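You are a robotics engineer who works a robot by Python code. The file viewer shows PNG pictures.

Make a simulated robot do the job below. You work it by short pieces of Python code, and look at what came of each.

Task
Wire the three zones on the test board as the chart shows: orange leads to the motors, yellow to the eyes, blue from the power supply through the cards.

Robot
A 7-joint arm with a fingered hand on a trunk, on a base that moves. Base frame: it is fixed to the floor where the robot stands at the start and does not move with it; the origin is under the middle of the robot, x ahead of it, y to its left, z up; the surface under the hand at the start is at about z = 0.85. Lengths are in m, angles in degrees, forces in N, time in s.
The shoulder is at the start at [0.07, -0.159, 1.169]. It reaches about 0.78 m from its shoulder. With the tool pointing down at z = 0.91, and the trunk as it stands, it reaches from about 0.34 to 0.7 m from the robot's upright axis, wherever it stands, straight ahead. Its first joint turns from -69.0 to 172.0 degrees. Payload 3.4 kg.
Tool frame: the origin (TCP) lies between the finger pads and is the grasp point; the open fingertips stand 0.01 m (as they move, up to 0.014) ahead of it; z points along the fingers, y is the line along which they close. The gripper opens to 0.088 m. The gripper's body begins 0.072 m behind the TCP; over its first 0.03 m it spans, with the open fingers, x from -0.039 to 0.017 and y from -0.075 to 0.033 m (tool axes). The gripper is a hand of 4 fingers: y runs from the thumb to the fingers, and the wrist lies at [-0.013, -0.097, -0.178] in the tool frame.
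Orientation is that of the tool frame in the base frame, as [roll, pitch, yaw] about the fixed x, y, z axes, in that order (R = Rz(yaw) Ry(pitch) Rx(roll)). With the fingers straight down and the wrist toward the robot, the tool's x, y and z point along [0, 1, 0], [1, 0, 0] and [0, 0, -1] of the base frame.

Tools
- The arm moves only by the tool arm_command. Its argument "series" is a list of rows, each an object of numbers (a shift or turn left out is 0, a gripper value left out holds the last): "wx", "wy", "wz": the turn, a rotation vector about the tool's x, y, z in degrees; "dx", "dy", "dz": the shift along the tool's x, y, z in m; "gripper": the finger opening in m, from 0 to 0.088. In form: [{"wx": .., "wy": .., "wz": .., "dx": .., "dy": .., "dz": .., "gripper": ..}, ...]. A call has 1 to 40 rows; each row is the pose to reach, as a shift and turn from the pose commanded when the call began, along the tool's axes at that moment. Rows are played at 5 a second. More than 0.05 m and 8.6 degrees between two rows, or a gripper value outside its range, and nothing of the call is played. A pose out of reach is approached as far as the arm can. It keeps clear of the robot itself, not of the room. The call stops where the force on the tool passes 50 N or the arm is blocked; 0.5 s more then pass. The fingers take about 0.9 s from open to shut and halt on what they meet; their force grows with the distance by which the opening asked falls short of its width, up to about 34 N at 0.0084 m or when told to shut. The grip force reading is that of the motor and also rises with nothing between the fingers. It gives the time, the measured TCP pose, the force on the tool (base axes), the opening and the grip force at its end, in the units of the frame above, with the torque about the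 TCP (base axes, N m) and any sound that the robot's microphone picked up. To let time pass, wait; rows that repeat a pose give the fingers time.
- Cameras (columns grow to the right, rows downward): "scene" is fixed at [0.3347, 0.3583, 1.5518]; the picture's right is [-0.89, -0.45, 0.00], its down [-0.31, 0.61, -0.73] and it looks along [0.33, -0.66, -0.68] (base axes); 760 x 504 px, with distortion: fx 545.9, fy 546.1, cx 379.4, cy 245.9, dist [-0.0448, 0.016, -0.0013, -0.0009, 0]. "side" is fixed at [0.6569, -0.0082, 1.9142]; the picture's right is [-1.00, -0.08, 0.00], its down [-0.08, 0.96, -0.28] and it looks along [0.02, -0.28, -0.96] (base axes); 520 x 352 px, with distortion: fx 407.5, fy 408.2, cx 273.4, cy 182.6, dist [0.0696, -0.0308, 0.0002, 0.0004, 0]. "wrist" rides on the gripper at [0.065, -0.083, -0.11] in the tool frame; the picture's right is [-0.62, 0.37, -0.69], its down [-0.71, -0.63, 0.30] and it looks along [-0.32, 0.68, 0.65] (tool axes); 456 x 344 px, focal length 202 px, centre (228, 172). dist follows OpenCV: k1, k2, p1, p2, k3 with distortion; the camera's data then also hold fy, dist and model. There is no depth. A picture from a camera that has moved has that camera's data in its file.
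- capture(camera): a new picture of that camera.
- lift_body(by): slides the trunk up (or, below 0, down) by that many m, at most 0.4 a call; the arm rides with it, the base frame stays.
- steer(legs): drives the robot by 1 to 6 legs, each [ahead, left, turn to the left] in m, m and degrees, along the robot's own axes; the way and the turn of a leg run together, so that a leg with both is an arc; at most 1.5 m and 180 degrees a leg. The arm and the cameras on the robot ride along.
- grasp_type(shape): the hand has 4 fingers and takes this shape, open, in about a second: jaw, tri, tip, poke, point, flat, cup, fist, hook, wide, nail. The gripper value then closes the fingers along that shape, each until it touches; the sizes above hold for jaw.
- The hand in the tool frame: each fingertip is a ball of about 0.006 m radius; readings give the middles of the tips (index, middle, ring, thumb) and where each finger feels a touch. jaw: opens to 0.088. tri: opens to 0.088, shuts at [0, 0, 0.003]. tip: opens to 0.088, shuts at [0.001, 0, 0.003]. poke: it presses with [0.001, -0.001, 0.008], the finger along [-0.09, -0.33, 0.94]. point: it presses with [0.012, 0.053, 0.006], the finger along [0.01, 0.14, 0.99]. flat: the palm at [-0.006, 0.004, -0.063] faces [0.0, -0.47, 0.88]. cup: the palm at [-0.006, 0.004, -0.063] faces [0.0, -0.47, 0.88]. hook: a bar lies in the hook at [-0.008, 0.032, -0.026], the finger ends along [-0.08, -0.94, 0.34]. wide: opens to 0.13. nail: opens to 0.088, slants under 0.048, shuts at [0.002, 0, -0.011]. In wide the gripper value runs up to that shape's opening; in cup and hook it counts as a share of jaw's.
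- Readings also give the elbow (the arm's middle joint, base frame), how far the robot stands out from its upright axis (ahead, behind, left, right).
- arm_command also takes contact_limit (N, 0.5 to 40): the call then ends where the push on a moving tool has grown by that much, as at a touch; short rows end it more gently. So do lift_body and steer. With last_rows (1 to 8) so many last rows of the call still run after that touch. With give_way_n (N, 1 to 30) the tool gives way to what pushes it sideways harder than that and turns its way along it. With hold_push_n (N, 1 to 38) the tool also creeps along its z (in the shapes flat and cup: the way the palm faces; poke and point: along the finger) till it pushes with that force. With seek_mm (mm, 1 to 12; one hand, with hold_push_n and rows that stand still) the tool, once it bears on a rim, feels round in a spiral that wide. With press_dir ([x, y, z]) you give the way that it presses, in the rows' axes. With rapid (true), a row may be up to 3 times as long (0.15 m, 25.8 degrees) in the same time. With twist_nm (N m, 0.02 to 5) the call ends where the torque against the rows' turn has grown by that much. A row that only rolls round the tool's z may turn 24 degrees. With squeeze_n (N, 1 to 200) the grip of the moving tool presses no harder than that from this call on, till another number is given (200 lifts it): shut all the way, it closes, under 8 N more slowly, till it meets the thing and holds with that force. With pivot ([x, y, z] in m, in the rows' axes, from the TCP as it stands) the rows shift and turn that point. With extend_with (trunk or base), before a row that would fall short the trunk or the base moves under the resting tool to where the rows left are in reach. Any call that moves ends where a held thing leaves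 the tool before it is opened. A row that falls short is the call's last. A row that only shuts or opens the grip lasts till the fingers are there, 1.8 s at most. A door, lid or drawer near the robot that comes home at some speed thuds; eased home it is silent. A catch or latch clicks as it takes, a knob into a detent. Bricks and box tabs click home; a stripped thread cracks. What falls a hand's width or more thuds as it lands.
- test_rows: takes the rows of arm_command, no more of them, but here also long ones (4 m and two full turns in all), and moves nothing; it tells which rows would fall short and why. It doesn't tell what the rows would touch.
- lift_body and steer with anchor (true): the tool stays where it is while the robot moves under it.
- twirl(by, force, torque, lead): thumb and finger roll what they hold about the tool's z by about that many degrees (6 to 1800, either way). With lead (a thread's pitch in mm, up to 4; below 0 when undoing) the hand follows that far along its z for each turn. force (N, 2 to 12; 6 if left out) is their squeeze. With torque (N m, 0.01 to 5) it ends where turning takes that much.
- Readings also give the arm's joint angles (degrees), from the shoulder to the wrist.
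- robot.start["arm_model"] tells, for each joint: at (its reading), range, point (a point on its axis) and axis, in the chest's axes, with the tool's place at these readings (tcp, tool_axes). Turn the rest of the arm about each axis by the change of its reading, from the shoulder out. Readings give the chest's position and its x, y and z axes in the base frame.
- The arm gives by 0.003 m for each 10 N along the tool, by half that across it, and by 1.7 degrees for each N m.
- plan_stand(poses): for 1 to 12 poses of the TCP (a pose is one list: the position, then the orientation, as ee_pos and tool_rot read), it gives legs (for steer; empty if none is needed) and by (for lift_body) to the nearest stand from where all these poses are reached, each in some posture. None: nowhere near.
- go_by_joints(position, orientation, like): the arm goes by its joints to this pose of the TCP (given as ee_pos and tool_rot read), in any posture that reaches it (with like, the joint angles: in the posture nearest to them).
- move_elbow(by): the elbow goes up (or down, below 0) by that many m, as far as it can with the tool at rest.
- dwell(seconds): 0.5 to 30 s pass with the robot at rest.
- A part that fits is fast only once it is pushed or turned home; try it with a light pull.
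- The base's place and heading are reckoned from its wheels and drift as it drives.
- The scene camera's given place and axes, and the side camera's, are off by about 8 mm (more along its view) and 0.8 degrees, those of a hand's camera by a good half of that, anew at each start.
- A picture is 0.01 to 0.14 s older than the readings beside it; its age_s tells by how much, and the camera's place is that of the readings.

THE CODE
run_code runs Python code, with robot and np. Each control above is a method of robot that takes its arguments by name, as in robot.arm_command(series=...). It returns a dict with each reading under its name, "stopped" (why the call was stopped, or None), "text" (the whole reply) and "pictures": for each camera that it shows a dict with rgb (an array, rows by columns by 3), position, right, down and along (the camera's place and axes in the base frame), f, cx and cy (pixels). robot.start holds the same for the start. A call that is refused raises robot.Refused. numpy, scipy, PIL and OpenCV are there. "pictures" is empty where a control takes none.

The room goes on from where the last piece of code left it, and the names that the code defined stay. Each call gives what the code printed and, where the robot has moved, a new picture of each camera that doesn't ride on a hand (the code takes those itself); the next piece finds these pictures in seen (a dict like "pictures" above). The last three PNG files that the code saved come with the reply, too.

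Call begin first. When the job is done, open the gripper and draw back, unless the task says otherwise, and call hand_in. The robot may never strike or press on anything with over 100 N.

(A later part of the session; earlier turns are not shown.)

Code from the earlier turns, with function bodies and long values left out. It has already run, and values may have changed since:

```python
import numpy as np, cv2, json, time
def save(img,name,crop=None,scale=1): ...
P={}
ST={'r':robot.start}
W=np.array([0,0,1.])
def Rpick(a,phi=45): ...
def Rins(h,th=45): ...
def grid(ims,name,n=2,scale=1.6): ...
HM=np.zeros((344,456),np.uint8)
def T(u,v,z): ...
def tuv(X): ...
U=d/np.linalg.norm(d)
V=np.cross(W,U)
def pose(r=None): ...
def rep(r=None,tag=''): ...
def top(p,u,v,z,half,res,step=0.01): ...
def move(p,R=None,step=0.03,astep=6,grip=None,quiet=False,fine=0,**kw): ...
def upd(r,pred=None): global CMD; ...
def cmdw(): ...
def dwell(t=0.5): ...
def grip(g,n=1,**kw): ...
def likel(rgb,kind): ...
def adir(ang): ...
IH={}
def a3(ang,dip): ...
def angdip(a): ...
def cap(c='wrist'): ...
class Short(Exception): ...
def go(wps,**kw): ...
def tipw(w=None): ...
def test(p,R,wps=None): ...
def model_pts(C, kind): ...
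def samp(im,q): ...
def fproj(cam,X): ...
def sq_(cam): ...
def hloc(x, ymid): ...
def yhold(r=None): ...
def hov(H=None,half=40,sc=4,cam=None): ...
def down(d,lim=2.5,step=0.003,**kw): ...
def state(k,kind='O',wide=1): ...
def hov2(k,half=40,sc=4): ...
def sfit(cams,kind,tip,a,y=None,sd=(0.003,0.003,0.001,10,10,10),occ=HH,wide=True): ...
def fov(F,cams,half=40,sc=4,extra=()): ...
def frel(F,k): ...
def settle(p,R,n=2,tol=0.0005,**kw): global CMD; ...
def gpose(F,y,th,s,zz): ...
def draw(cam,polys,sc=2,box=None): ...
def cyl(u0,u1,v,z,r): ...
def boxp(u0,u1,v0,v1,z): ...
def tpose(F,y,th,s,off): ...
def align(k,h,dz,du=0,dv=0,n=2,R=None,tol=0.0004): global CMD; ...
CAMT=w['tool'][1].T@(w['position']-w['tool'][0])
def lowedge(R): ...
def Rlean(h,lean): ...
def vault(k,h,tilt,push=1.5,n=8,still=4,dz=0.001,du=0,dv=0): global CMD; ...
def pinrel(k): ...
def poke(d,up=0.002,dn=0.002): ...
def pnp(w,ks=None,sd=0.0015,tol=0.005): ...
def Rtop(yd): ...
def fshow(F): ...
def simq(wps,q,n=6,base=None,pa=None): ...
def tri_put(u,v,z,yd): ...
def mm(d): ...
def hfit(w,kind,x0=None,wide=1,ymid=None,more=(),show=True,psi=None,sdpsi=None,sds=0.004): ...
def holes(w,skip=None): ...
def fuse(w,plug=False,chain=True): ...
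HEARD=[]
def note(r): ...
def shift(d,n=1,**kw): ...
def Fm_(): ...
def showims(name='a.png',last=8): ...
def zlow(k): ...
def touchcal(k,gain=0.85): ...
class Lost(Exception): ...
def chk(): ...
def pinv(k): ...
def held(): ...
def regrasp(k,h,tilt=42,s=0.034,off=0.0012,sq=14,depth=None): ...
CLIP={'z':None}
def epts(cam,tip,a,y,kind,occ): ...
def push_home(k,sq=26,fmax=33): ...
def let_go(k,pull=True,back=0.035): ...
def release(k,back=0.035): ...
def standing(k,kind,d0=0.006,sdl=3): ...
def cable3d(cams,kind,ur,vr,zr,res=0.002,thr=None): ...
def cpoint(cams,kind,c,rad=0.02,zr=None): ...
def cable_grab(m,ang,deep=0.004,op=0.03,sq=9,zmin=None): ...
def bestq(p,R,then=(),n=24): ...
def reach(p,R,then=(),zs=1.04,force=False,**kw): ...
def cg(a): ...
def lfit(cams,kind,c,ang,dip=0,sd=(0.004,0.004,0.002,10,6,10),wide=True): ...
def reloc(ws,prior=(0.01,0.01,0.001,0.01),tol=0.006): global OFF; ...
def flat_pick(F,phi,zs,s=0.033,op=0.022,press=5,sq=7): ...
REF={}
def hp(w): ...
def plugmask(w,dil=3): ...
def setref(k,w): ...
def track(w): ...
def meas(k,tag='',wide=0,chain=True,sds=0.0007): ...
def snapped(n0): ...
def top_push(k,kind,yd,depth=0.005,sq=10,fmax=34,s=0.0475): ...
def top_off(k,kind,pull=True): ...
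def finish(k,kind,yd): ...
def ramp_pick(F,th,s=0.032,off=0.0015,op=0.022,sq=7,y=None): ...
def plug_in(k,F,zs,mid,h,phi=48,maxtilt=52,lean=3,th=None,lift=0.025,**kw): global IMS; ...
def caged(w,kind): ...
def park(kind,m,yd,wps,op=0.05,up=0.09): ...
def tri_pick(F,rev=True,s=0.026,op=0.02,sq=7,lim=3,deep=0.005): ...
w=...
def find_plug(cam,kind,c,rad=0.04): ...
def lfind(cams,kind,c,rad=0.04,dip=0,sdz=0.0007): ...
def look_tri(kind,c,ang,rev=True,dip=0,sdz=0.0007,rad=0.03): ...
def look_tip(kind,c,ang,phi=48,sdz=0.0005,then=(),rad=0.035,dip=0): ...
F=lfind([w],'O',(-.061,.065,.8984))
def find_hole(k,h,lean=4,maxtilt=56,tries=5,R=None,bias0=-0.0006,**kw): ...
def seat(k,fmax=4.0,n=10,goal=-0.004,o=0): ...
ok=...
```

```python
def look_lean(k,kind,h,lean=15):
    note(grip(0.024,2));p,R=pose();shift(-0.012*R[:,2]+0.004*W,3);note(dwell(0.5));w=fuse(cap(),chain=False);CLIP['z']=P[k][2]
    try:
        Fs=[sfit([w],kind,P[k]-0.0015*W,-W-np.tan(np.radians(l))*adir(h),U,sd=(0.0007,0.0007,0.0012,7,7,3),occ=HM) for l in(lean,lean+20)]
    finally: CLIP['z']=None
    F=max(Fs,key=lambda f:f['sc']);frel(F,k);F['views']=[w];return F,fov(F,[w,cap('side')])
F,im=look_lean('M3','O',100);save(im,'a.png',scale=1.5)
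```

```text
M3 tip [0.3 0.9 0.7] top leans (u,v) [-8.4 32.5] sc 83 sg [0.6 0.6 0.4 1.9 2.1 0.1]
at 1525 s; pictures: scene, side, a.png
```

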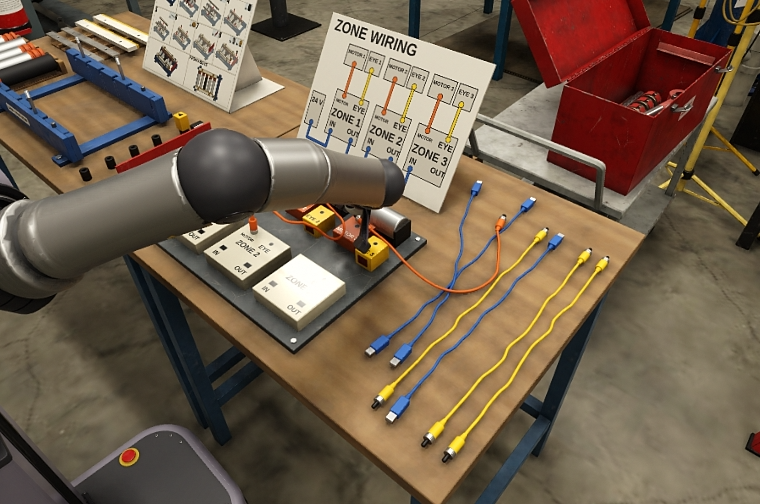

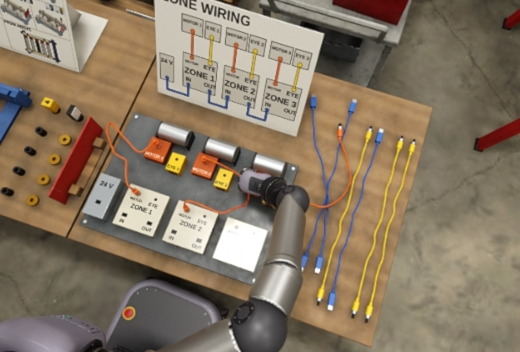

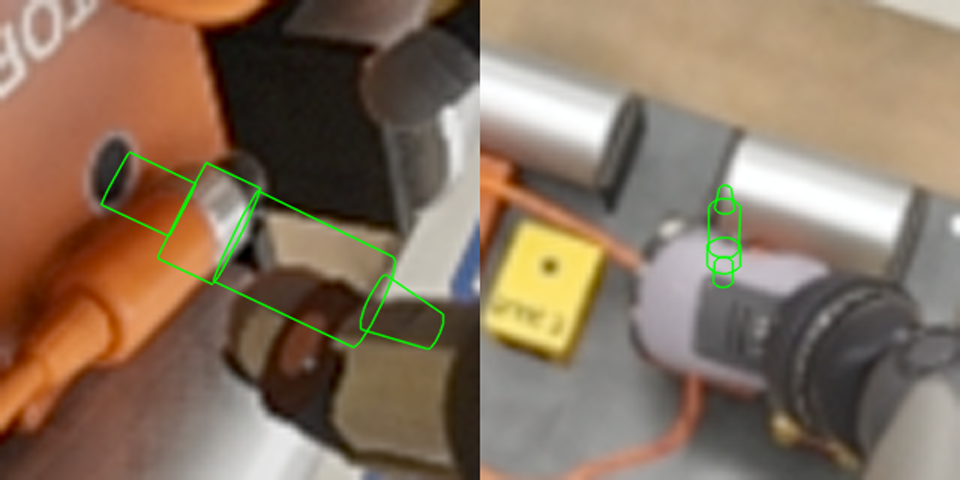

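```python
p,R=cmdw();move(p+0.04*W,R,quiet=True)
go([(T(-.085,.23,.97),Rtop(100))],quiet=True);dwell(0.5);w=fuse(cap(),chain=False);s=cap('scene')
F=lfind([w],'O',(-.085,.262,.90),0.03,0,0.002);save(fov(F,[w,s]),'a.png',scale=1.4);save(w['rgb'],'w.png',scale=1.5)
```

```text
found [276.755  -0.083   0.257 162.   ]
O centre [-0.0841  0.2537  0.8999] ang/dip [165.2   3.8] y [ 0.26  0.97 -0.  ] sc 209 sg [0.4 1.  1.5 1.9 2.7 0.1]
at 1530 s; pictures: scene, side, a.png, w.png
```

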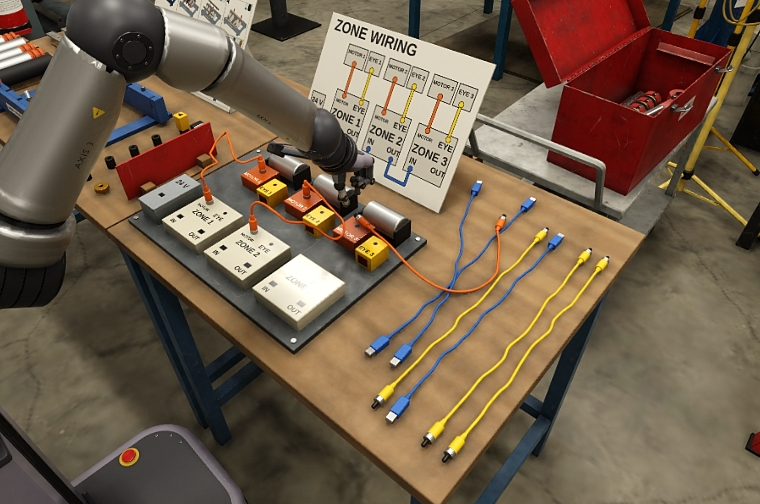

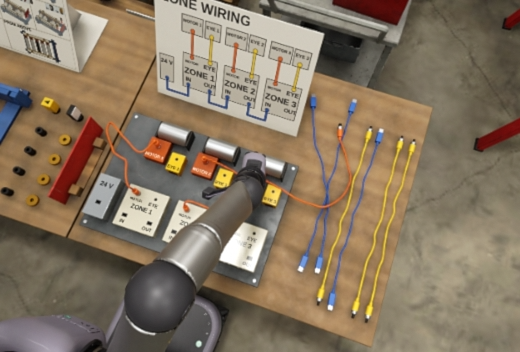

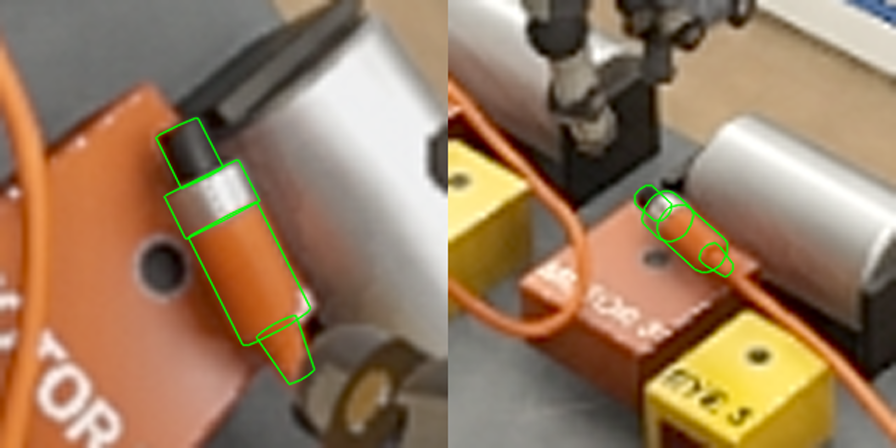

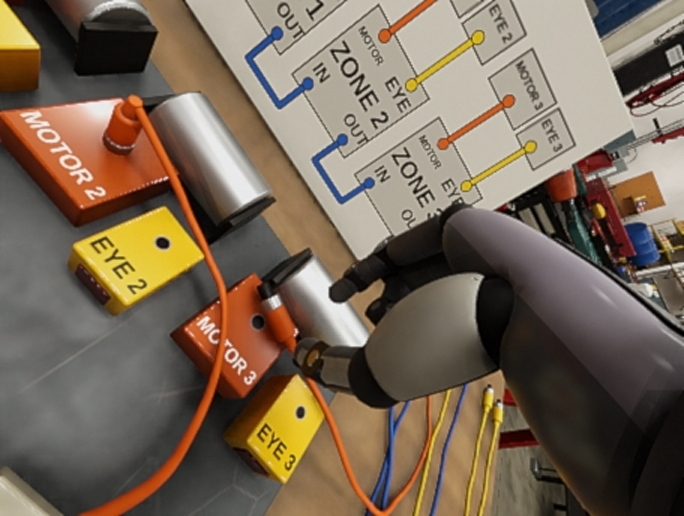

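```python
import inspect
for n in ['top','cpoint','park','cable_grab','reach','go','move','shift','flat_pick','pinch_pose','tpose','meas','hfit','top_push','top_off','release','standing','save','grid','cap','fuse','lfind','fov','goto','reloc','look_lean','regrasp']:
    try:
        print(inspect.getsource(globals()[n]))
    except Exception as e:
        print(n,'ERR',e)
from PIL import Image
w=cap();s=cap('scene');sd=cap('side')
Image.fromarray(s['rgb']).resize((1520,1008),Image.LANCZOS).save('a.png')
Image.fromarray(w['rgb']).resize((1140,860),Image.LANCZOS).save('b.png')
```

```text
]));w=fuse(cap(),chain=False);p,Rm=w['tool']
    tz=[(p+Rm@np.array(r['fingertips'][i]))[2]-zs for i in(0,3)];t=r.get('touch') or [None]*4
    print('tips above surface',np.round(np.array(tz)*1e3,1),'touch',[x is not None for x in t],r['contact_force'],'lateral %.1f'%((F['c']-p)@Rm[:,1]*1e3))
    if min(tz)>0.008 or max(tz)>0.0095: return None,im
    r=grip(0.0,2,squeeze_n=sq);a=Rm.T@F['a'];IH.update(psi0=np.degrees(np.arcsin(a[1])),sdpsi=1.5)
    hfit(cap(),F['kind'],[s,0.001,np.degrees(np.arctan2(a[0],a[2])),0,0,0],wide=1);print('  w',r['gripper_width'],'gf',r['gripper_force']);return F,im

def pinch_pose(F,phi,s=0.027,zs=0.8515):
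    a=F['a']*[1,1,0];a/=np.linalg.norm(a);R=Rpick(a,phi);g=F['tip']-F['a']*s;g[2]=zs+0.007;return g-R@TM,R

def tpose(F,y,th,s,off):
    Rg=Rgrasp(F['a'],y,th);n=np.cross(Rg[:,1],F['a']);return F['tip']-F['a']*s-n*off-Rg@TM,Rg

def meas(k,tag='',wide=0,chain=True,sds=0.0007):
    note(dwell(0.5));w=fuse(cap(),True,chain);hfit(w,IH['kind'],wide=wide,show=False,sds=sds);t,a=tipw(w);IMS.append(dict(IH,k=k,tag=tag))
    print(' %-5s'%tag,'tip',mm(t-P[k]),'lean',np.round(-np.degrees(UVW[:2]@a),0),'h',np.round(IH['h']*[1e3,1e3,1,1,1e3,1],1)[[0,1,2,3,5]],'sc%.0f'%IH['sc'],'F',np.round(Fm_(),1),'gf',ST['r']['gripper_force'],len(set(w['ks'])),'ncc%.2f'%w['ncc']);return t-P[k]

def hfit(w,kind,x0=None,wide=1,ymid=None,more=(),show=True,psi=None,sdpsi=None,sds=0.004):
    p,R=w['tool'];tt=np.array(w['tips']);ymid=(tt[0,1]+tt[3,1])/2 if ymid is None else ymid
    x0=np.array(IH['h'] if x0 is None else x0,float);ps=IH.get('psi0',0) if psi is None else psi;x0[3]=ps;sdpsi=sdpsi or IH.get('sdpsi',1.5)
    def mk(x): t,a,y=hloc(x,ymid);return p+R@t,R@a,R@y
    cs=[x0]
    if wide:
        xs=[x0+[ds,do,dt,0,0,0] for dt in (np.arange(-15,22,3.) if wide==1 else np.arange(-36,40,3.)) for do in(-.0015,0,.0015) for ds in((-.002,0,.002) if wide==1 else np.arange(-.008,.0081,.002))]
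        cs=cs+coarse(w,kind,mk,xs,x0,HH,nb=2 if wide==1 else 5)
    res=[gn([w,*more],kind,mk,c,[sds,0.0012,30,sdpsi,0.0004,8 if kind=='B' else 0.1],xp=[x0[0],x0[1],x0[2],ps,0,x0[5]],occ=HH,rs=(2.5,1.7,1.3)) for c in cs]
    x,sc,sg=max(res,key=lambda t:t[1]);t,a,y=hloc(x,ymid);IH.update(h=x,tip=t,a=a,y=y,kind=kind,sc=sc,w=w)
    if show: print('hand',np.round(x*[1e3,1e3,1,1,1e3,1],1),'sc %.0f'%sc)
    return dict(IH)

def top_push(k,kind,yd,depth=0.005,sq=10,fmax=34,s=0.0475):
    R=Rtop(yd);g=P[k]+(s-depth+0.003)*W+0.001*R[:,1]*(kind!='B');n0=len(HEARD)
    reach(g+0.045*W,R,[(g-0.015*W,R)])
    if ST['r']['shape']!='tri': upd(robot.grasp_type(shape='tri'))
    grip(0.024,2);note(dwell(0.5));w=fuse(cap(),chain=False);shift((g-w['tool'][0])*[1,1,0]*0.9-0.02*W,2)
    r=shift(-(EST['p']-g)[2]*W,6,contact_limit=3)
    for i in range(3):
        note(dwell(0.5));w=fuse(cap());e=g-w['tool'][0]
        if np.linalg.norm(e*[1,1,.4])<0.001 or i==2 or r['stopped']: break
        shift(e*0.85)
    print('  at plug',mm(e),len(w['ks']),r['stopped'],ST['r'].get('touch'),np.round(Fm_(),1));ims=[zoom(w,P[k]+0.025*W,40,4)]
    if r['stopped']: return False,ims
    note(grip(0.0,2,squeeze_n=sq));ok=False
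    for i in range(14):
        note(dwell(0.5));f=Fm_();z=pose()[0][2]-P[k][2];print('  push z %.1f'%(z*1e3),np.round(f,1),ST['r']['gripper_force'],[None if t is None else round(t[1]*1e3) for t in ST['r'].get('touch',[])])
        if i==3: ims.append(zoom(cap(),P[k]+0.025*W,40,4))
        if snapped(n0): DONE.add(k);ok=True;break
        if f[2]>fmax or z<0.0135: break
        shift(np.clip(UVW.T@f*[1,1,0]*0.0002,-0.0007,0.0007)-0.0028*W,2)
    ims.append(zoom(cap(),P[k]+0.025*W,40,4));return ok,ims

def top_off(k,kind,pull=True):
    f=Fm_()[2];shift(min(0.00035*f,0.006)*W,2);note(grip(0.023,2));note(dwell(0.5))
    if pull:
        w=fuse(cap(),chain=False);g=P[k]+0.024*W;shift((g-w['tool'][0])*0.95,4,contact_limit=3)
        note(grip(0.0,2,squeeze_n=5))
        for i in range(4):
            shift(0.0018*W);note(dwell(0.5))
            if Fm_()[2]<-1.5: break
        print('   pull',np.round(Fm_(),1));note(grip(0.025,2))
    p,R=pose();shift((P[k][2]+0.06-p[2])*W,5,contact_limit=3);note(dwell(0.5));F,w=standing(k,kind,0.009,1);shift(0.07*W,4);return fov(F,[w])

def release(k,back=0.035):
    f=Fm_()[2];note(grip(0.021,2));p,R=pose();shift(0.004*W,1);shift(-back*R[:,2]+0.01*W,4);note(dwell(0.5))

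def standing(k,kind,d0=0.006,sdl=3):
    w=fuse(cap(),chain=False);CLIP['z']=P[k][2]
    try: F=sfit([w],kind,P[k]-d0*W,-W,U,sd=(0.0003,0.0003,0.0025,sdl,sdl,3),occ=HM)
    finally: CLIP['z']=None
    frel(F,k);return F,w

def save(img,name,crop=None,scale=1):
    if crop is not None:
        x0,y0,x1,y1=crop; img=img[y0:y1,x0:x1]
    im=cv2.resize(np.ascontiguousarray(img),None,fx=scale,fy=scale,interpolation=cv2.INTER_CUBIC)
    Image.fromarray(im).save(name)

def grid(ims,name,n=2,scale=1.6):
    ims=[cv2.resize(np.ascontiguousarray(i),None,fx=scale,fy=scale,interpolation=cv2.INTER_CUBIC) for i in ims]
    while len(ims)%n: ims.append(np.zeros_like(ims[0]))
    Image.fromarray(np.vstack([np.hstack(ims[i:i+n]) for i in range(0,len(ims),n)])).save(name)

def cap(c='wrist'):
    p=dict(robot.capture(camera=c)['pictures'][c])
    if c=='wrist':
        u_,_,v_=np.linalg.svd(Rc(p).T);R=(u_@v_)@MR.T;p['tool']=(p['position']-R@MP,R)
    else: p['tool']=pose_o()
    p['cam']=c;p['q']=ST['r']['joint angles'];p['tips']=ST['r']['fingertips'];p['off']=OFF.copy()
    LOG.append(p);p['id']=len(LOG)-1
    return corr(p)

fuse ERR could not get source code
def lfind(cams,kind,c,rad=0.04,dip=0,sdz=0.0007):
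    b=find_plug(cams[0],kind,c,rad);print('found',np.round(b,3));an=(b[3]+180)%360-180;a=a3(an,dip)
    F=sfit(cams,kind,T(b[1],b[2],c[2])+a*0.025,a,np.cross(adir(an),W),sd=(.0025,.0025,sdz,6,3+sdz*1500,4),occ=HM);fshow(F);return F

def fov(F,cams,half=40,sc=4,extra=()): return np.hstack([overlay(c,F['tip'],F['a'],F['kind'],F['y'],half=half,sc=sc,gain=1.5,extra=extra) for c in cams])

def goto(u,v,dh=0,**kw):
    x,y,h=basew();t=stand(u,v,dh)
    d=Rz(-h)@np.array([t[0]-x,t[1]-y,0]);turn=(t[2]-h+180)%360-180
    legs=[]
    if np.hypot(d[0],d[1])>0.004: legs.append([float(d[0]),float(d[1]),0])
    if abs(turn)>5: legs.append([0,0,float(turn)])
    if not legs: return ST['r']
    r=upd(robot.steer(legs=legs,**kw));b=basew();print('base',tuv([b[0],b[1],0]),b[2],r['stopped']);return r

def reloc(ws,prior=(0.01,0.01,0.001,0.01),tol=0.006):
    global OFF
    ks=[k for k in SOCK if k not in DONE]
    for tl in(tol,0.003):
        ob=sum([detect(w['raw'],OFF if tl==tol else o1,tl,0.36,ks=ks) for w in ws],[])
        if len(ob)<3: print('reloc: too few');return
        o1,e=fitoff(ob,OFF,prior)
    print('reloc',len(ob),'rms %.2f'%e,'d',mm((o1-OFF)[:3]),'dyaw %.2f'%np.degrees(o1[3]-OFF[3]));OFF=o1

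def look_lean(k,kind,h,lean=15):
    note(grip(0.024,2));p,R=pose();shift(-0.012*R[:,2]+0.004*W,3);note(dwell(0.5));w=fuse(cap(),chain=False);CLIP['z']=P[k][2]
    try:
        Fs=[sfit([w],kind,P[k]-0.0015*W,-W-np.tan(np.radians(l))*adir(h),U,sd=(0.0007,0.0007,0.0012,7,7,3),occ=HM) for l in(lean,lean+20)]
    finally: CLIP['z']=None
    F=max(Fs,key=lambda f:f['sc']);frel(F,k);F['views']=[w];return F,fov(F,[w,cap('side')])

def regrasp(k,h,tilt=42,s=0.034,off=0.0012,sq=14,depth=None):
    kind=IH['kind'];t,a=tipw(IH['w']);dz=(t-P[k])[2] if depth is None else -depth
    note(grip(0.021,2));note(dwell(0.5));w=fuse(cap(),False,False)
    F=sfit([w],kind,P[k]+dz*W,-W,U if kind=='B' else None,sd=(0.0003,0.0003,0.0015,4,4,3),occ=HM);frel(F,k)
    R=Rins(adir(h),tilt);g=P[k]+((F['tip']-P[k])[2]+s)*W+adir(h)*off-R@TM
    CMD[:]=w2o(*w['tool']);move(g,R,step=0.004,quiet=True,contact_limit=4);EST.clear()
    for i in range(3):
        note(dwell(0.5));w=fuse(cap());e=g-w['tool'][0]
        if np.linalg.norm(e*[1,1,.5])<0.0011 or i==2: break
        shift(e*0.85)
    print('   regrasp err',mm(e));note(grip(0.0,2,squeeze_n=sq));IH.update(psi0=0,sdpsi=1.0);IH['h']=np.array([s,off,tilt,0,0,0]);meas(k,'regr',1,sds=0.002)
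at 1530 s; pictures: a.png, b.png
```

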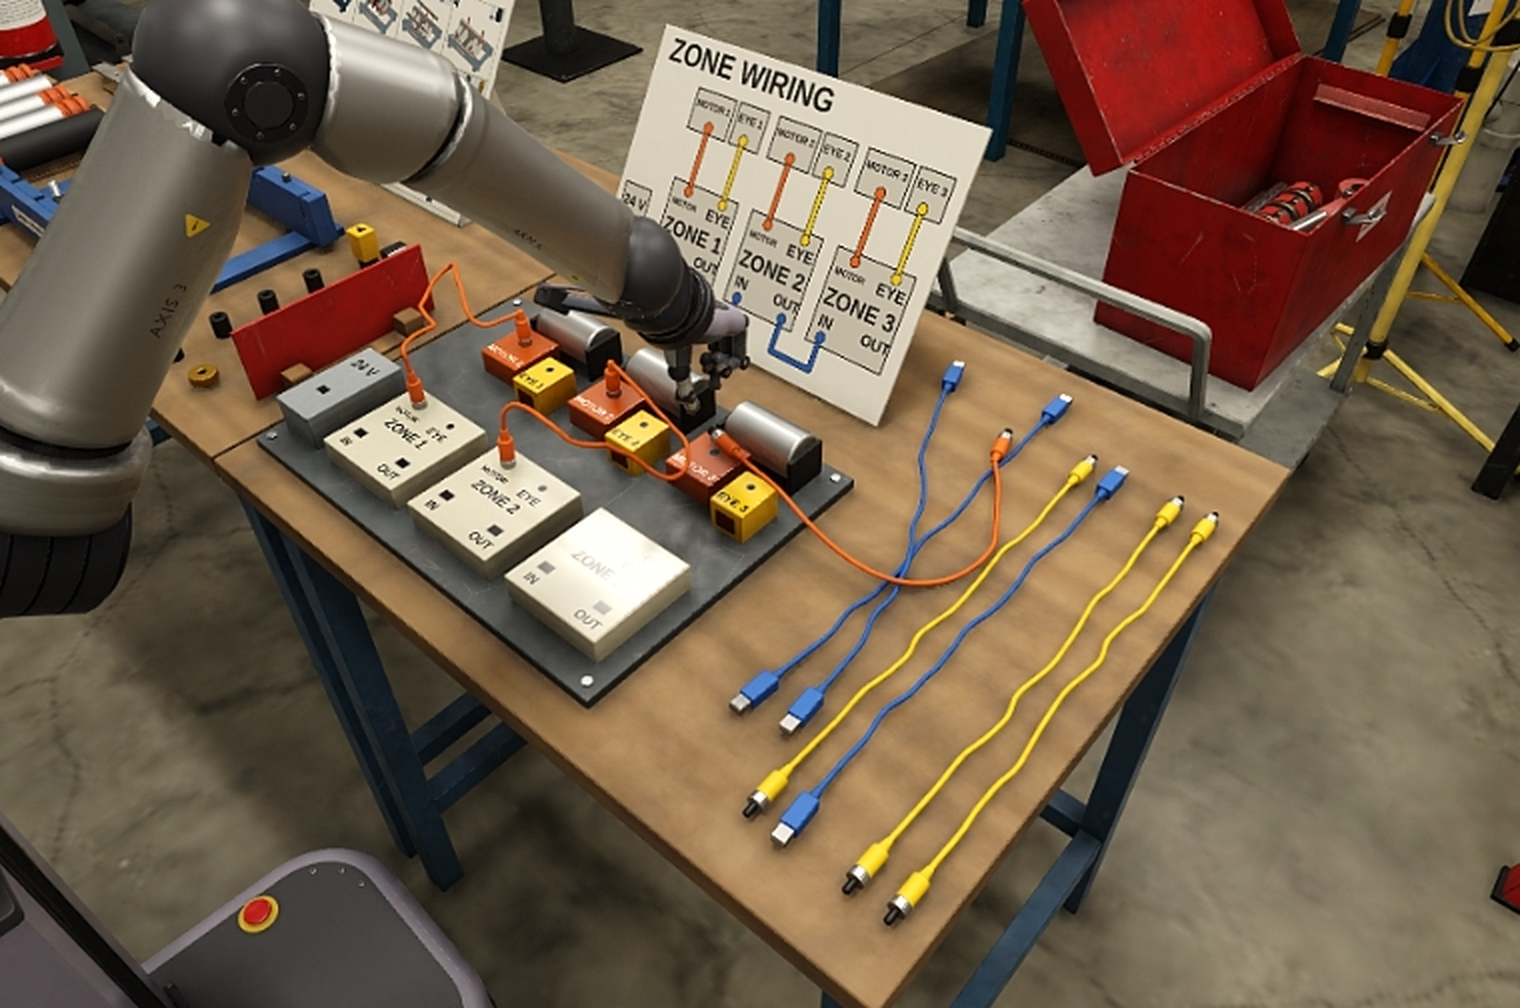

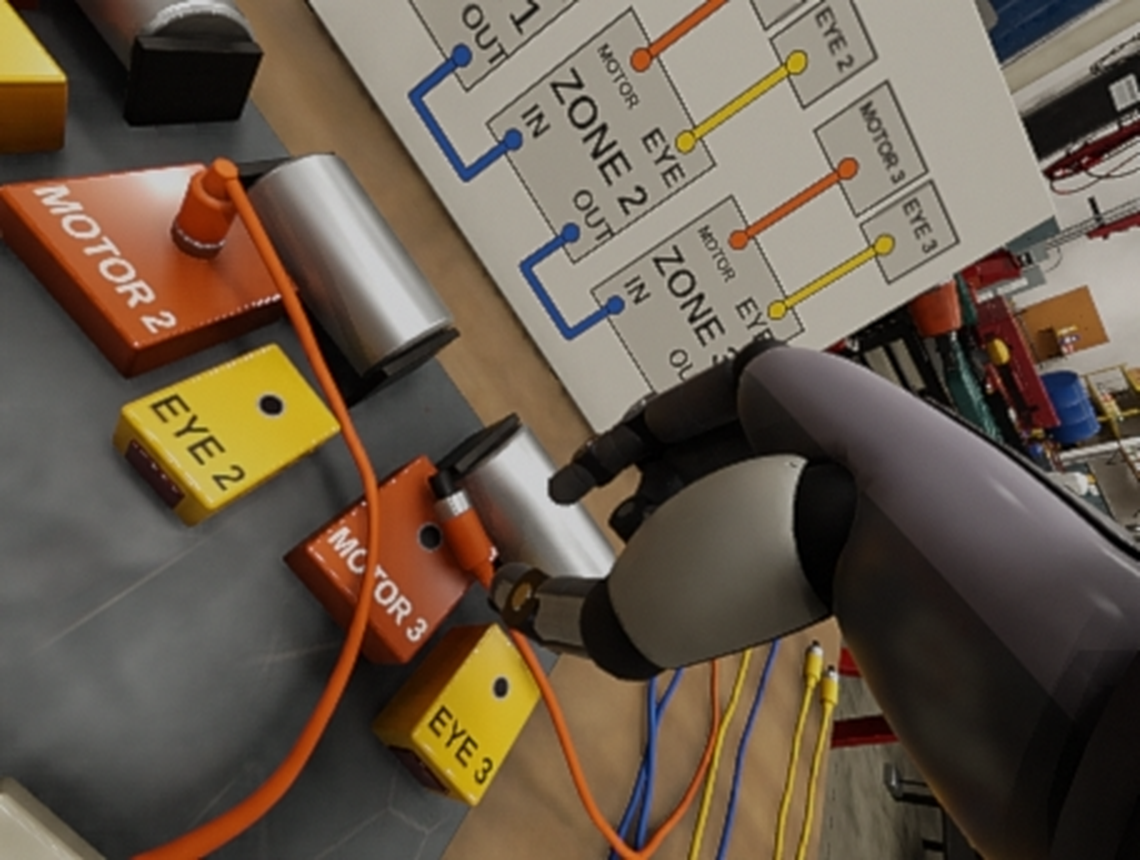

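```python
w=fuse(cap(),chain=False);s=cap('scene');sd=cap('side')
grid([top(w,-.05,.245,.899,.07,.0003),top(s,-.05,.245,.899,.07,.0003),top(sd,-.05,.245,.899,.07,.0003)],'a.png',3,1.1)
print(F['tip'],tuv(F['tip']),F['a'],angdip(F['a']))
print(ST['r']['fingertips'],ST['r']['joint angles'])
for yd in (75,255):
    print(yd,test(None,None,[(T(-.07,.25,.95),Rtop(yd)),(T(-.07,.25,.90),Rtop(yd))])[:200])
```

```text
[ 0.7423 -0.3393  0.8983] [-0.1082  0.26    0.8983] [ 0.8687 -0.4909 -0.0656] (np.float64(165.1790932372893), np.float64(3.7598640494644893))
[[0.0001, 0.0182, 0.0036], [-0.0076, -0.0029, -0.0389], [-0.0217, -0.0062, -0.046], [-0.0001, -0.0187, 0.0018]] [144.4, 8.3, -4.5, 101.6, 52.0, -12.3, -71.6]
75 every row is in reach
255 would fall short: row 15, 16, 17, 18, 19, 20, 21 (row 15: the arm is stretched; short by 0.004 m and 9.0 degrees; no clear posture reaches the last pose from here; it does with the base 0.1 m ahead an
at 1530 s; pictures: scene, side, a.png
```

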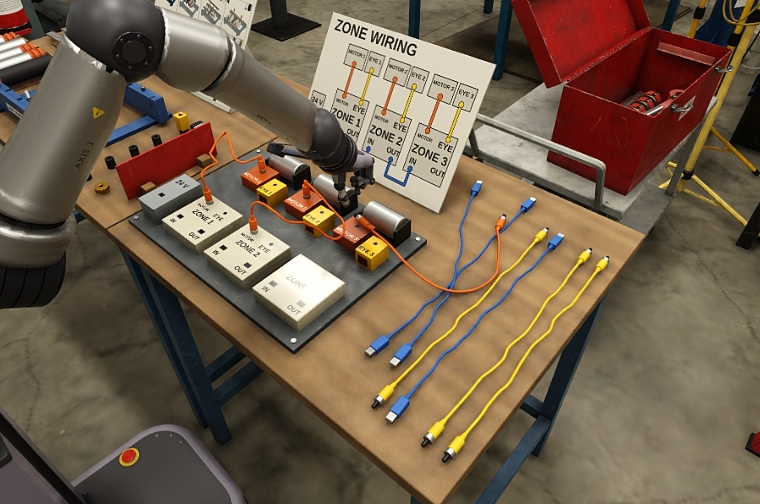

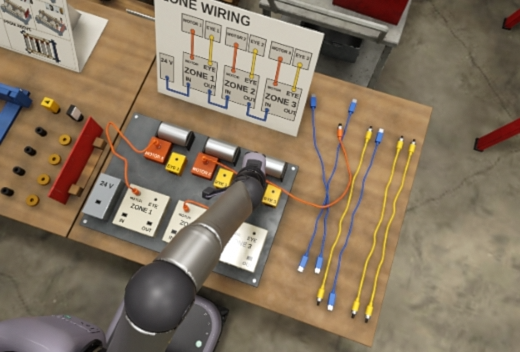

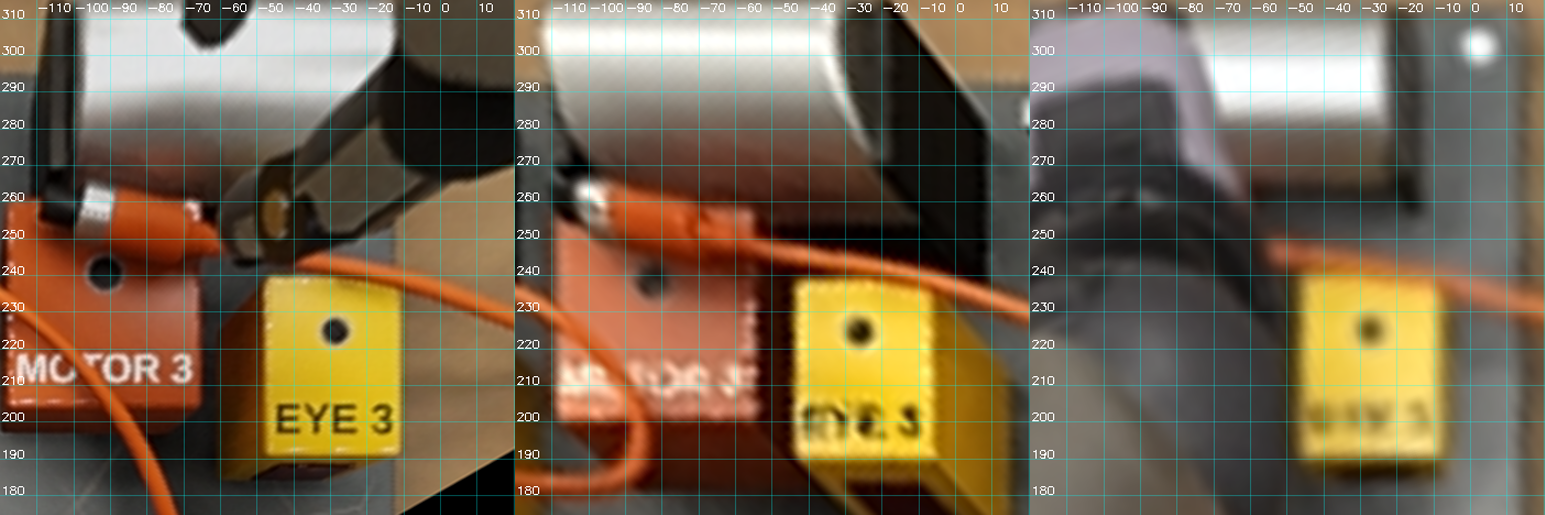

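```python
upd(robot.grasp_type(shape='tri'))
R=tri_pick(F,rev=False,s=0.049,op=0.015,sq=8,deep=0.002)
w1=cap()
p,R=cmdw();r=move(p+0.03*W-0.008*V,R,step=0.008,contact_limit=4,quiet=True);rep(r)
w2=cap()
grid([w1['rgb'],w2['rgb']],'a.png',2,1.6)
```

```text
down -0.0 [None, [-0.0064, 0.0287, -0.0006], None, None] [0.5, 2.1, 0.2]
 t 1537.6 uvz [-0.0625  0.2474  0.9032] Fuvw [ 0.1 -0.3  1.9] w 0.001 gf 5.2 q [133   6  -3  98  61   5 -57]   {'mean force': [-0.62, 0.18, 1.07], 'touch': [[0.0105, 0.0032, 0.0047], None, None, [0.0017, -0.0047, 0.0042]]}
 t 1539.6 uvz [-0.0615  0.2394  0.9341] Fuvw [0.2 1.  0.9] w 0.0001 gf 8.1 q [138   1  -7 102  63   0 -56]   {}
at 1540 s; pictures: scene, side, a.png
```

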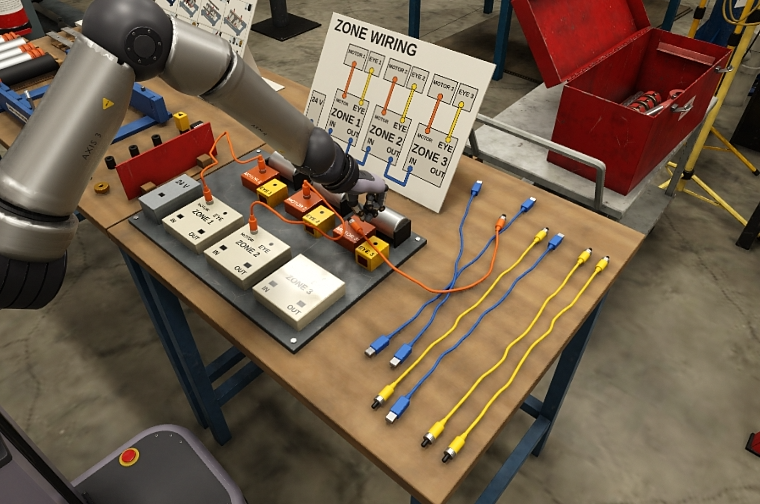

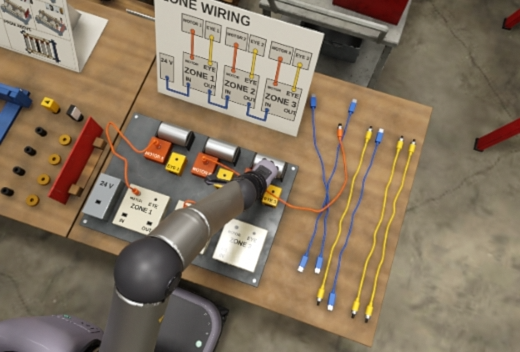

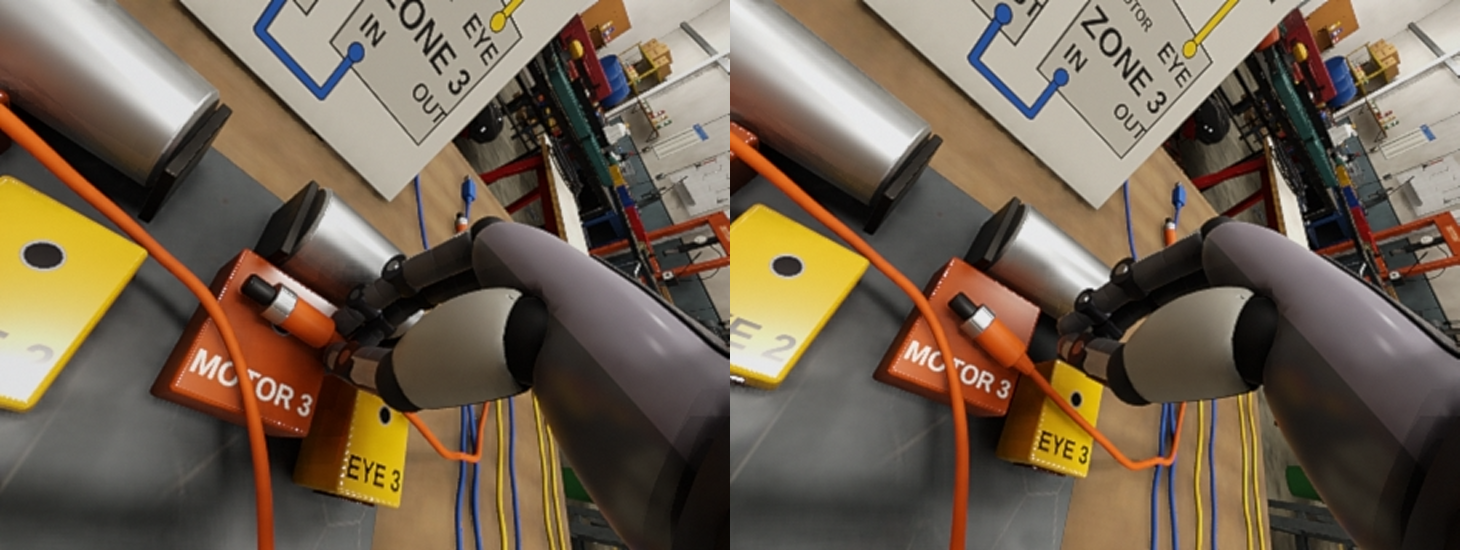

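```python
grip(0.022,2);dwell(0.5);w=fuse(cap(),chain=False)
F=lfind([w],'O',(-.085,.235,.899),0.03,3,0.001);F['views']=[w]
save(fov(F,[w,cap('scene')]),'a.png')
```

```text
found [267.192  -0.072   0.241  24.   ]
O centre [-0.0744  0.2383  0.8966] ang/dip [22.7 -1.4] y [ 0.39 -0.92 -0.  ] sc 13 sg [1.  0.8 0.9 1.3 3.3 0.1]
at 1541 s; pictures: scene, side, a.png
```

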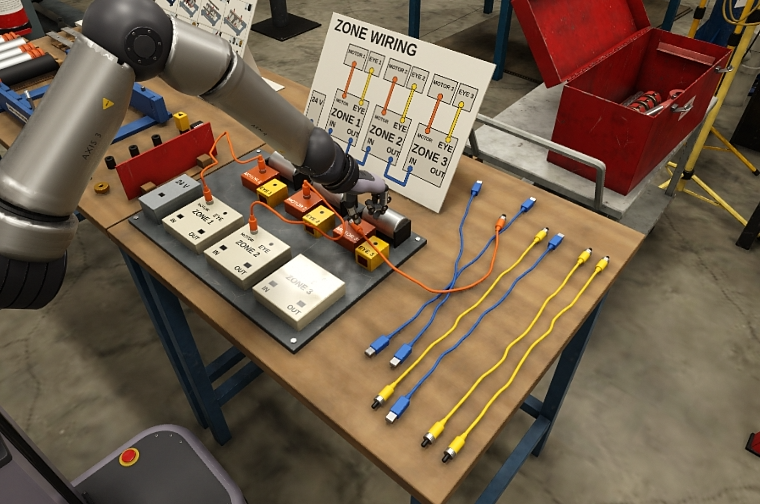

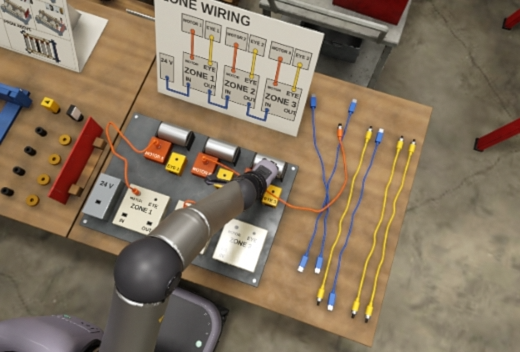

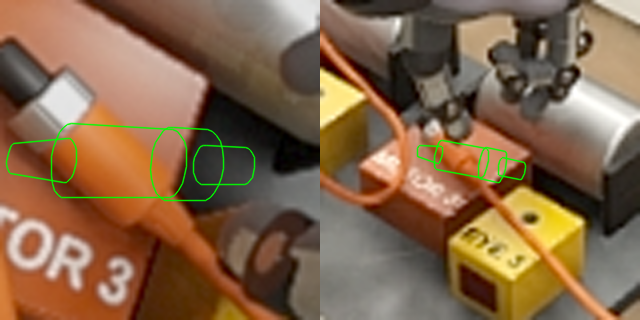

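```python
def mfit(ws,kind,c,an,dip=0,sdz=0.001,n=2):
    best=None
    for du in np.linspace(-.004,.004,n+1):
      for dv in np.linspace(-.004,.004,n+1):
        a=a3(an,dip);Fx=sfit(ws,kind,T(c[0]+du,c[1]+dv,c[2])+a*0.025,a,np.cross(adir(an),W),sd=(.0025,.0025,sdz,6,3+sdz*1500,4),occ=HM,wide=False)
        if best is None or Fx['sc']>best['sc']: best=Fx
    fshow(best);best['views']=list(ws);return best
F=mfit([w],'O',(-.083,.235,.899),168)
grid([cv2.resize(top(w,-.08,.235,.899,.05,.0003),(480,480)),cv2.resize(fov(F,[w]),(480,480))],'a.png',2,1.2)
```

```text
O centre [-0.0858  0.2358  0.8989] ang/dip [162.6  -0.2] y [ 0.3   0.95 -0.  ] sc 175 sg [0.3 0.4 0.8 0.9 1.7 0.1]
at 1541 s; pictures: a.png
```

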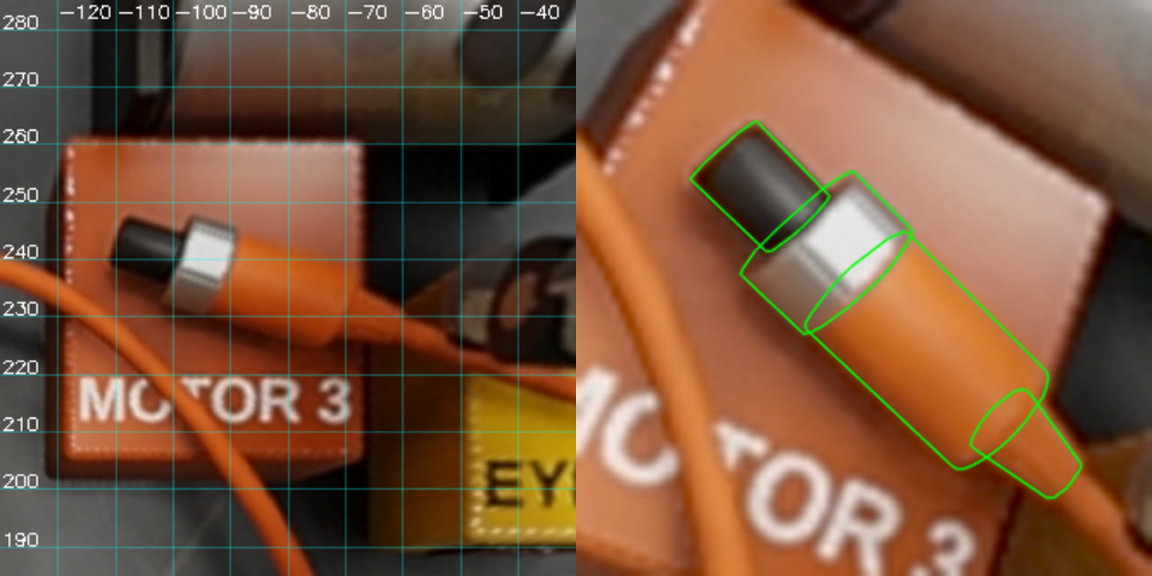

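```python
R=tri_pick(F,rev=False,s=0.027,op=0.021,sq=8,deep=0.004)
w1=cap()
p,R=cmdw();r=move(p+0.04*W,R,step=0.008,contact_limit=4,quiet=True);rep(r)
w2=cap()
grid([w1['rgb'],w2['rgb']],'a.png',2,1.4)
wps=[(T(-.06,.19,.96),Rtop(110)),(T(-.055,.12,.955),Rtop(160)),(T(-.061,.07,.93),Rtop(190)),(T(-.061,.07,.90),Rtop(190))]
print(test(None,None,wps))
```

```text
down -1.7 [[0.0097, 0.0167, 0.0105], None, None, None] [1.1, 0.2, 1.2]
 t 1547.1 uvz [-0.0823  0.2357  0.9   ] Fuvw [-0.3 -0.1  0.2] w 0.0111 gf 8.2 q [134   4   0 102  60  10 -52]   {'mean force': [0.02, -0.29, 0.73], 'touch': [[0.0079, 0.0062, 0.0029], [-0.0069, 0.0068, 0.0029], None, [0.0008, -0.0075, 0.0026]]}
 t 1549.2 uvz [-0.084   0.2344  0.9418] Fuvw [ 0.1 -0.4  0.7] w 0.0103 gf 8.1 q [140  -8  -9 104  67  -2 -50]   {'touch': [[0.0074, 0.0057, 0.003], [-0.007, 0.0062, 0.0032], None, [-0.0007, -0.0079, 0.0029]]}
every row is in reach
at 1549 s; pictures: scene, side, a.png
```

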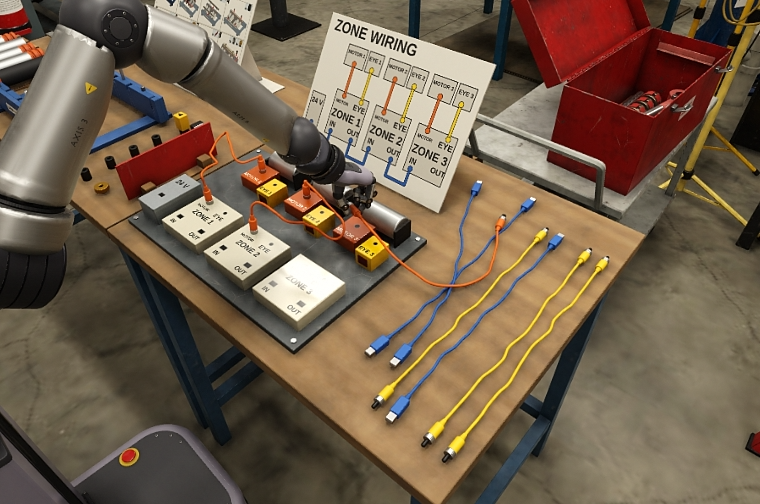

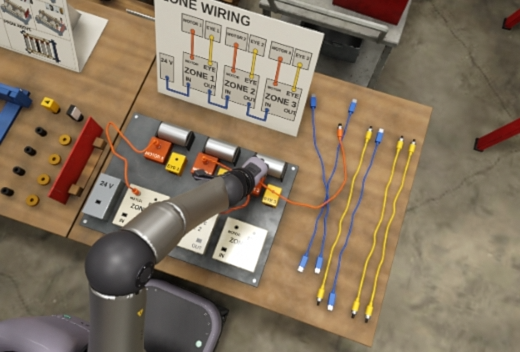

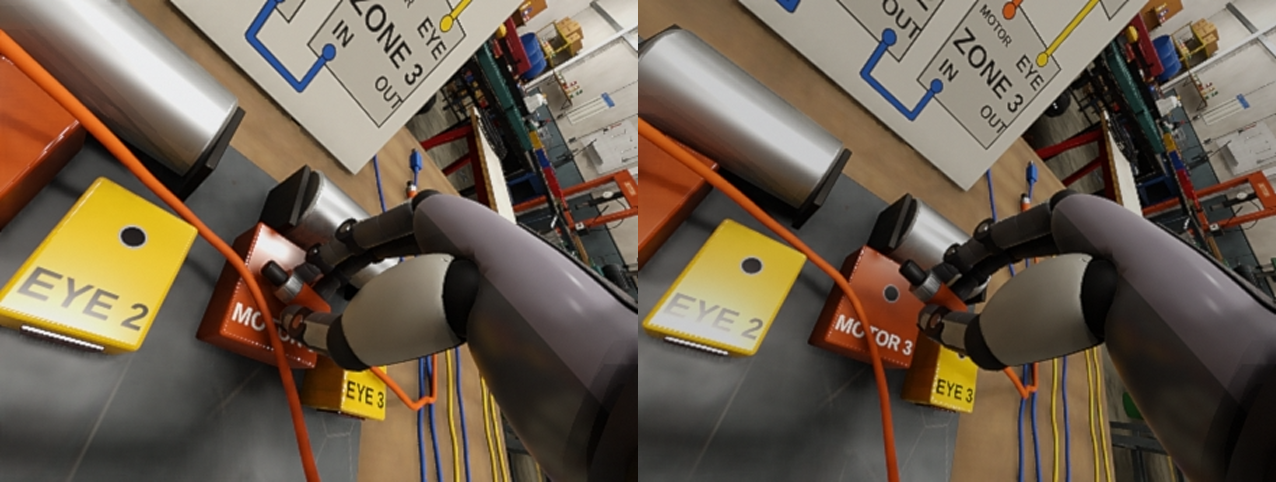

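```python
go(wps[:3],quiet=True,step=0.03);print(held())
tri_put(-.061,.07,.8912,190)
F,im,w=look_tip('O',(-.061,.07,.8987),-80)
grid([im],'a.png',1,1.5)
```

```text
True
found [341.409  -0.064   0.055 264.   ]
O centre [-0.0632  0.0593  0.8988] ang/dip [-95.7   0.6] y [-1.   0.1 -0. ] sc 214 sg [0.3 0.6 0.5 0.7 1.3 0.1]
at 1564 s; pictures: scene, side, a.png
```

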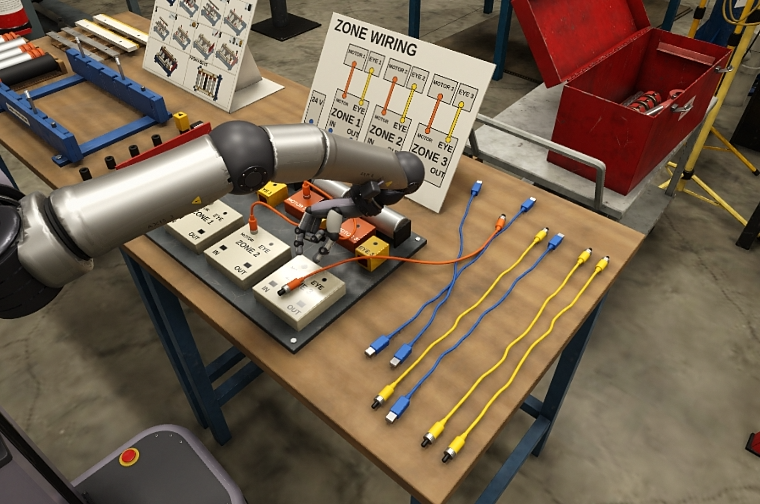

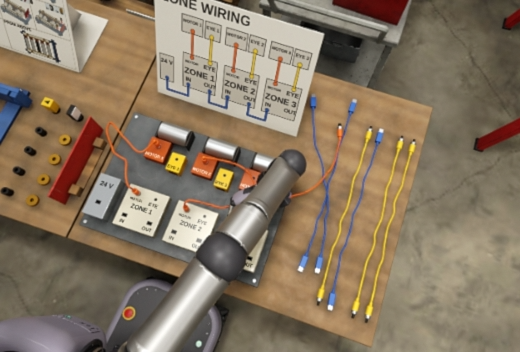

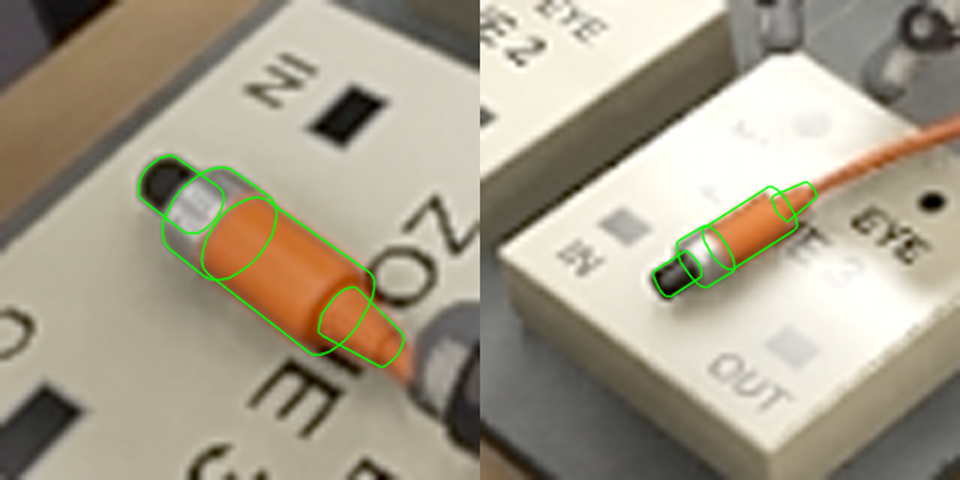

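```python
src=inspect.getsource(plug_in).replace("lift=0.025,**kw","lift=0.025,bias0=-0.0012,**kw").replace("tries=4)","tries=4,bias0=bias0)")
exec(src)
SRC={'plug_in':src}
mid=[(T(-.07,.12,.96),Rpick(adir(-85),12)),(T(-.08,.18,.97),Rins(adir(100),25))]
ok=plug_in('M3',F,.8912,mid,h=100)
```

```text
O centre [-0.063   0.0589  0.8989] ang/dip [-96.5   1.2] y [-0.99  0.11  0.  ] sc 179 sg [0.4 0.4 0.5 1.  1.3 0.1]
tips above surface [6.9 7.4] touch [True, False, False, True] [-0.8, -0.7, 3.8] lateral 1.1
hand [34.2  2.1 54.3  2.3  0.3  0. ] sc 106
  w 0.0143 gf 7.3
hand [37.7  1.6 47.7  5.   0.1 -0. ] sc 187
EXC stopped in row 13: the held thing left the tool; the commanded pose is now the measured one
 t 1574.8 uvz [-0.0876  0.2276  0.9564] Fuvw [0.4 0.2 0.2] w 0.0051 gf 0.0 q [ 131   47   21   92    8  -38 -147] STOP: stopped in row 13: the held thing left the tool; the commanded pose is now the measured one {'stopped in row 13': 'the held thing left the tool; the commanded pose is now the measured one'}
at 1575 s; pictures: scene, side
```

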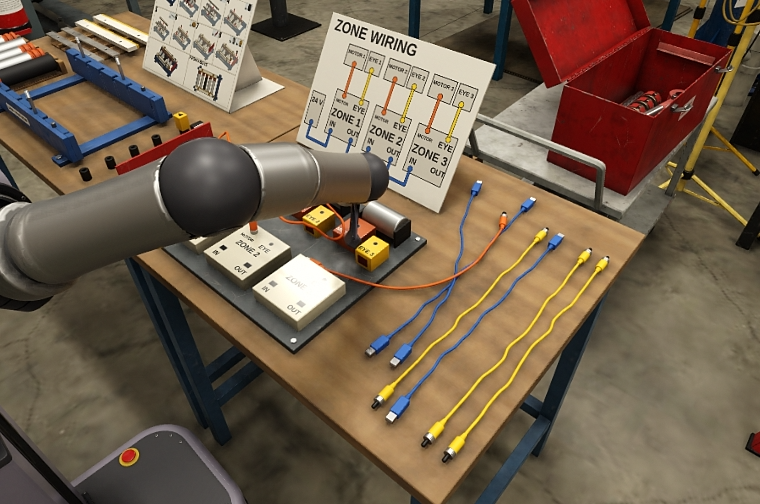

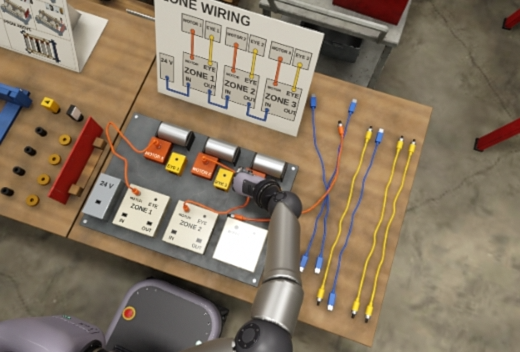

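```python
print(HEARD[-3:])
grip(0.022,2);w0=fuse(cap(),chain=False)
go([(T(-.06,.2,1.0),Rins(adir(100),20)),(T(-.05,.16,0.99),Rtop(170))],quiet=True);dwell(0.5);w=fuse(cap(),chain=False)
grid([cv2.resize(w0['rgb'],(684,516)),cv2.resize(w['rgb'],(684,516))],'a.png',2,1.1)
grid([top(w,-.06,.16,.869,.09,.0004),top(cap('scene'),-.06,.16,.869,.09,.0004)],'b.png',2,1.3)
```

```text
[(991.6, 'snap'), (1181.2, 'snap'), (1302.4, 'snap')]
at 1579 s; pictures: scene, side, a.png, b.png
```

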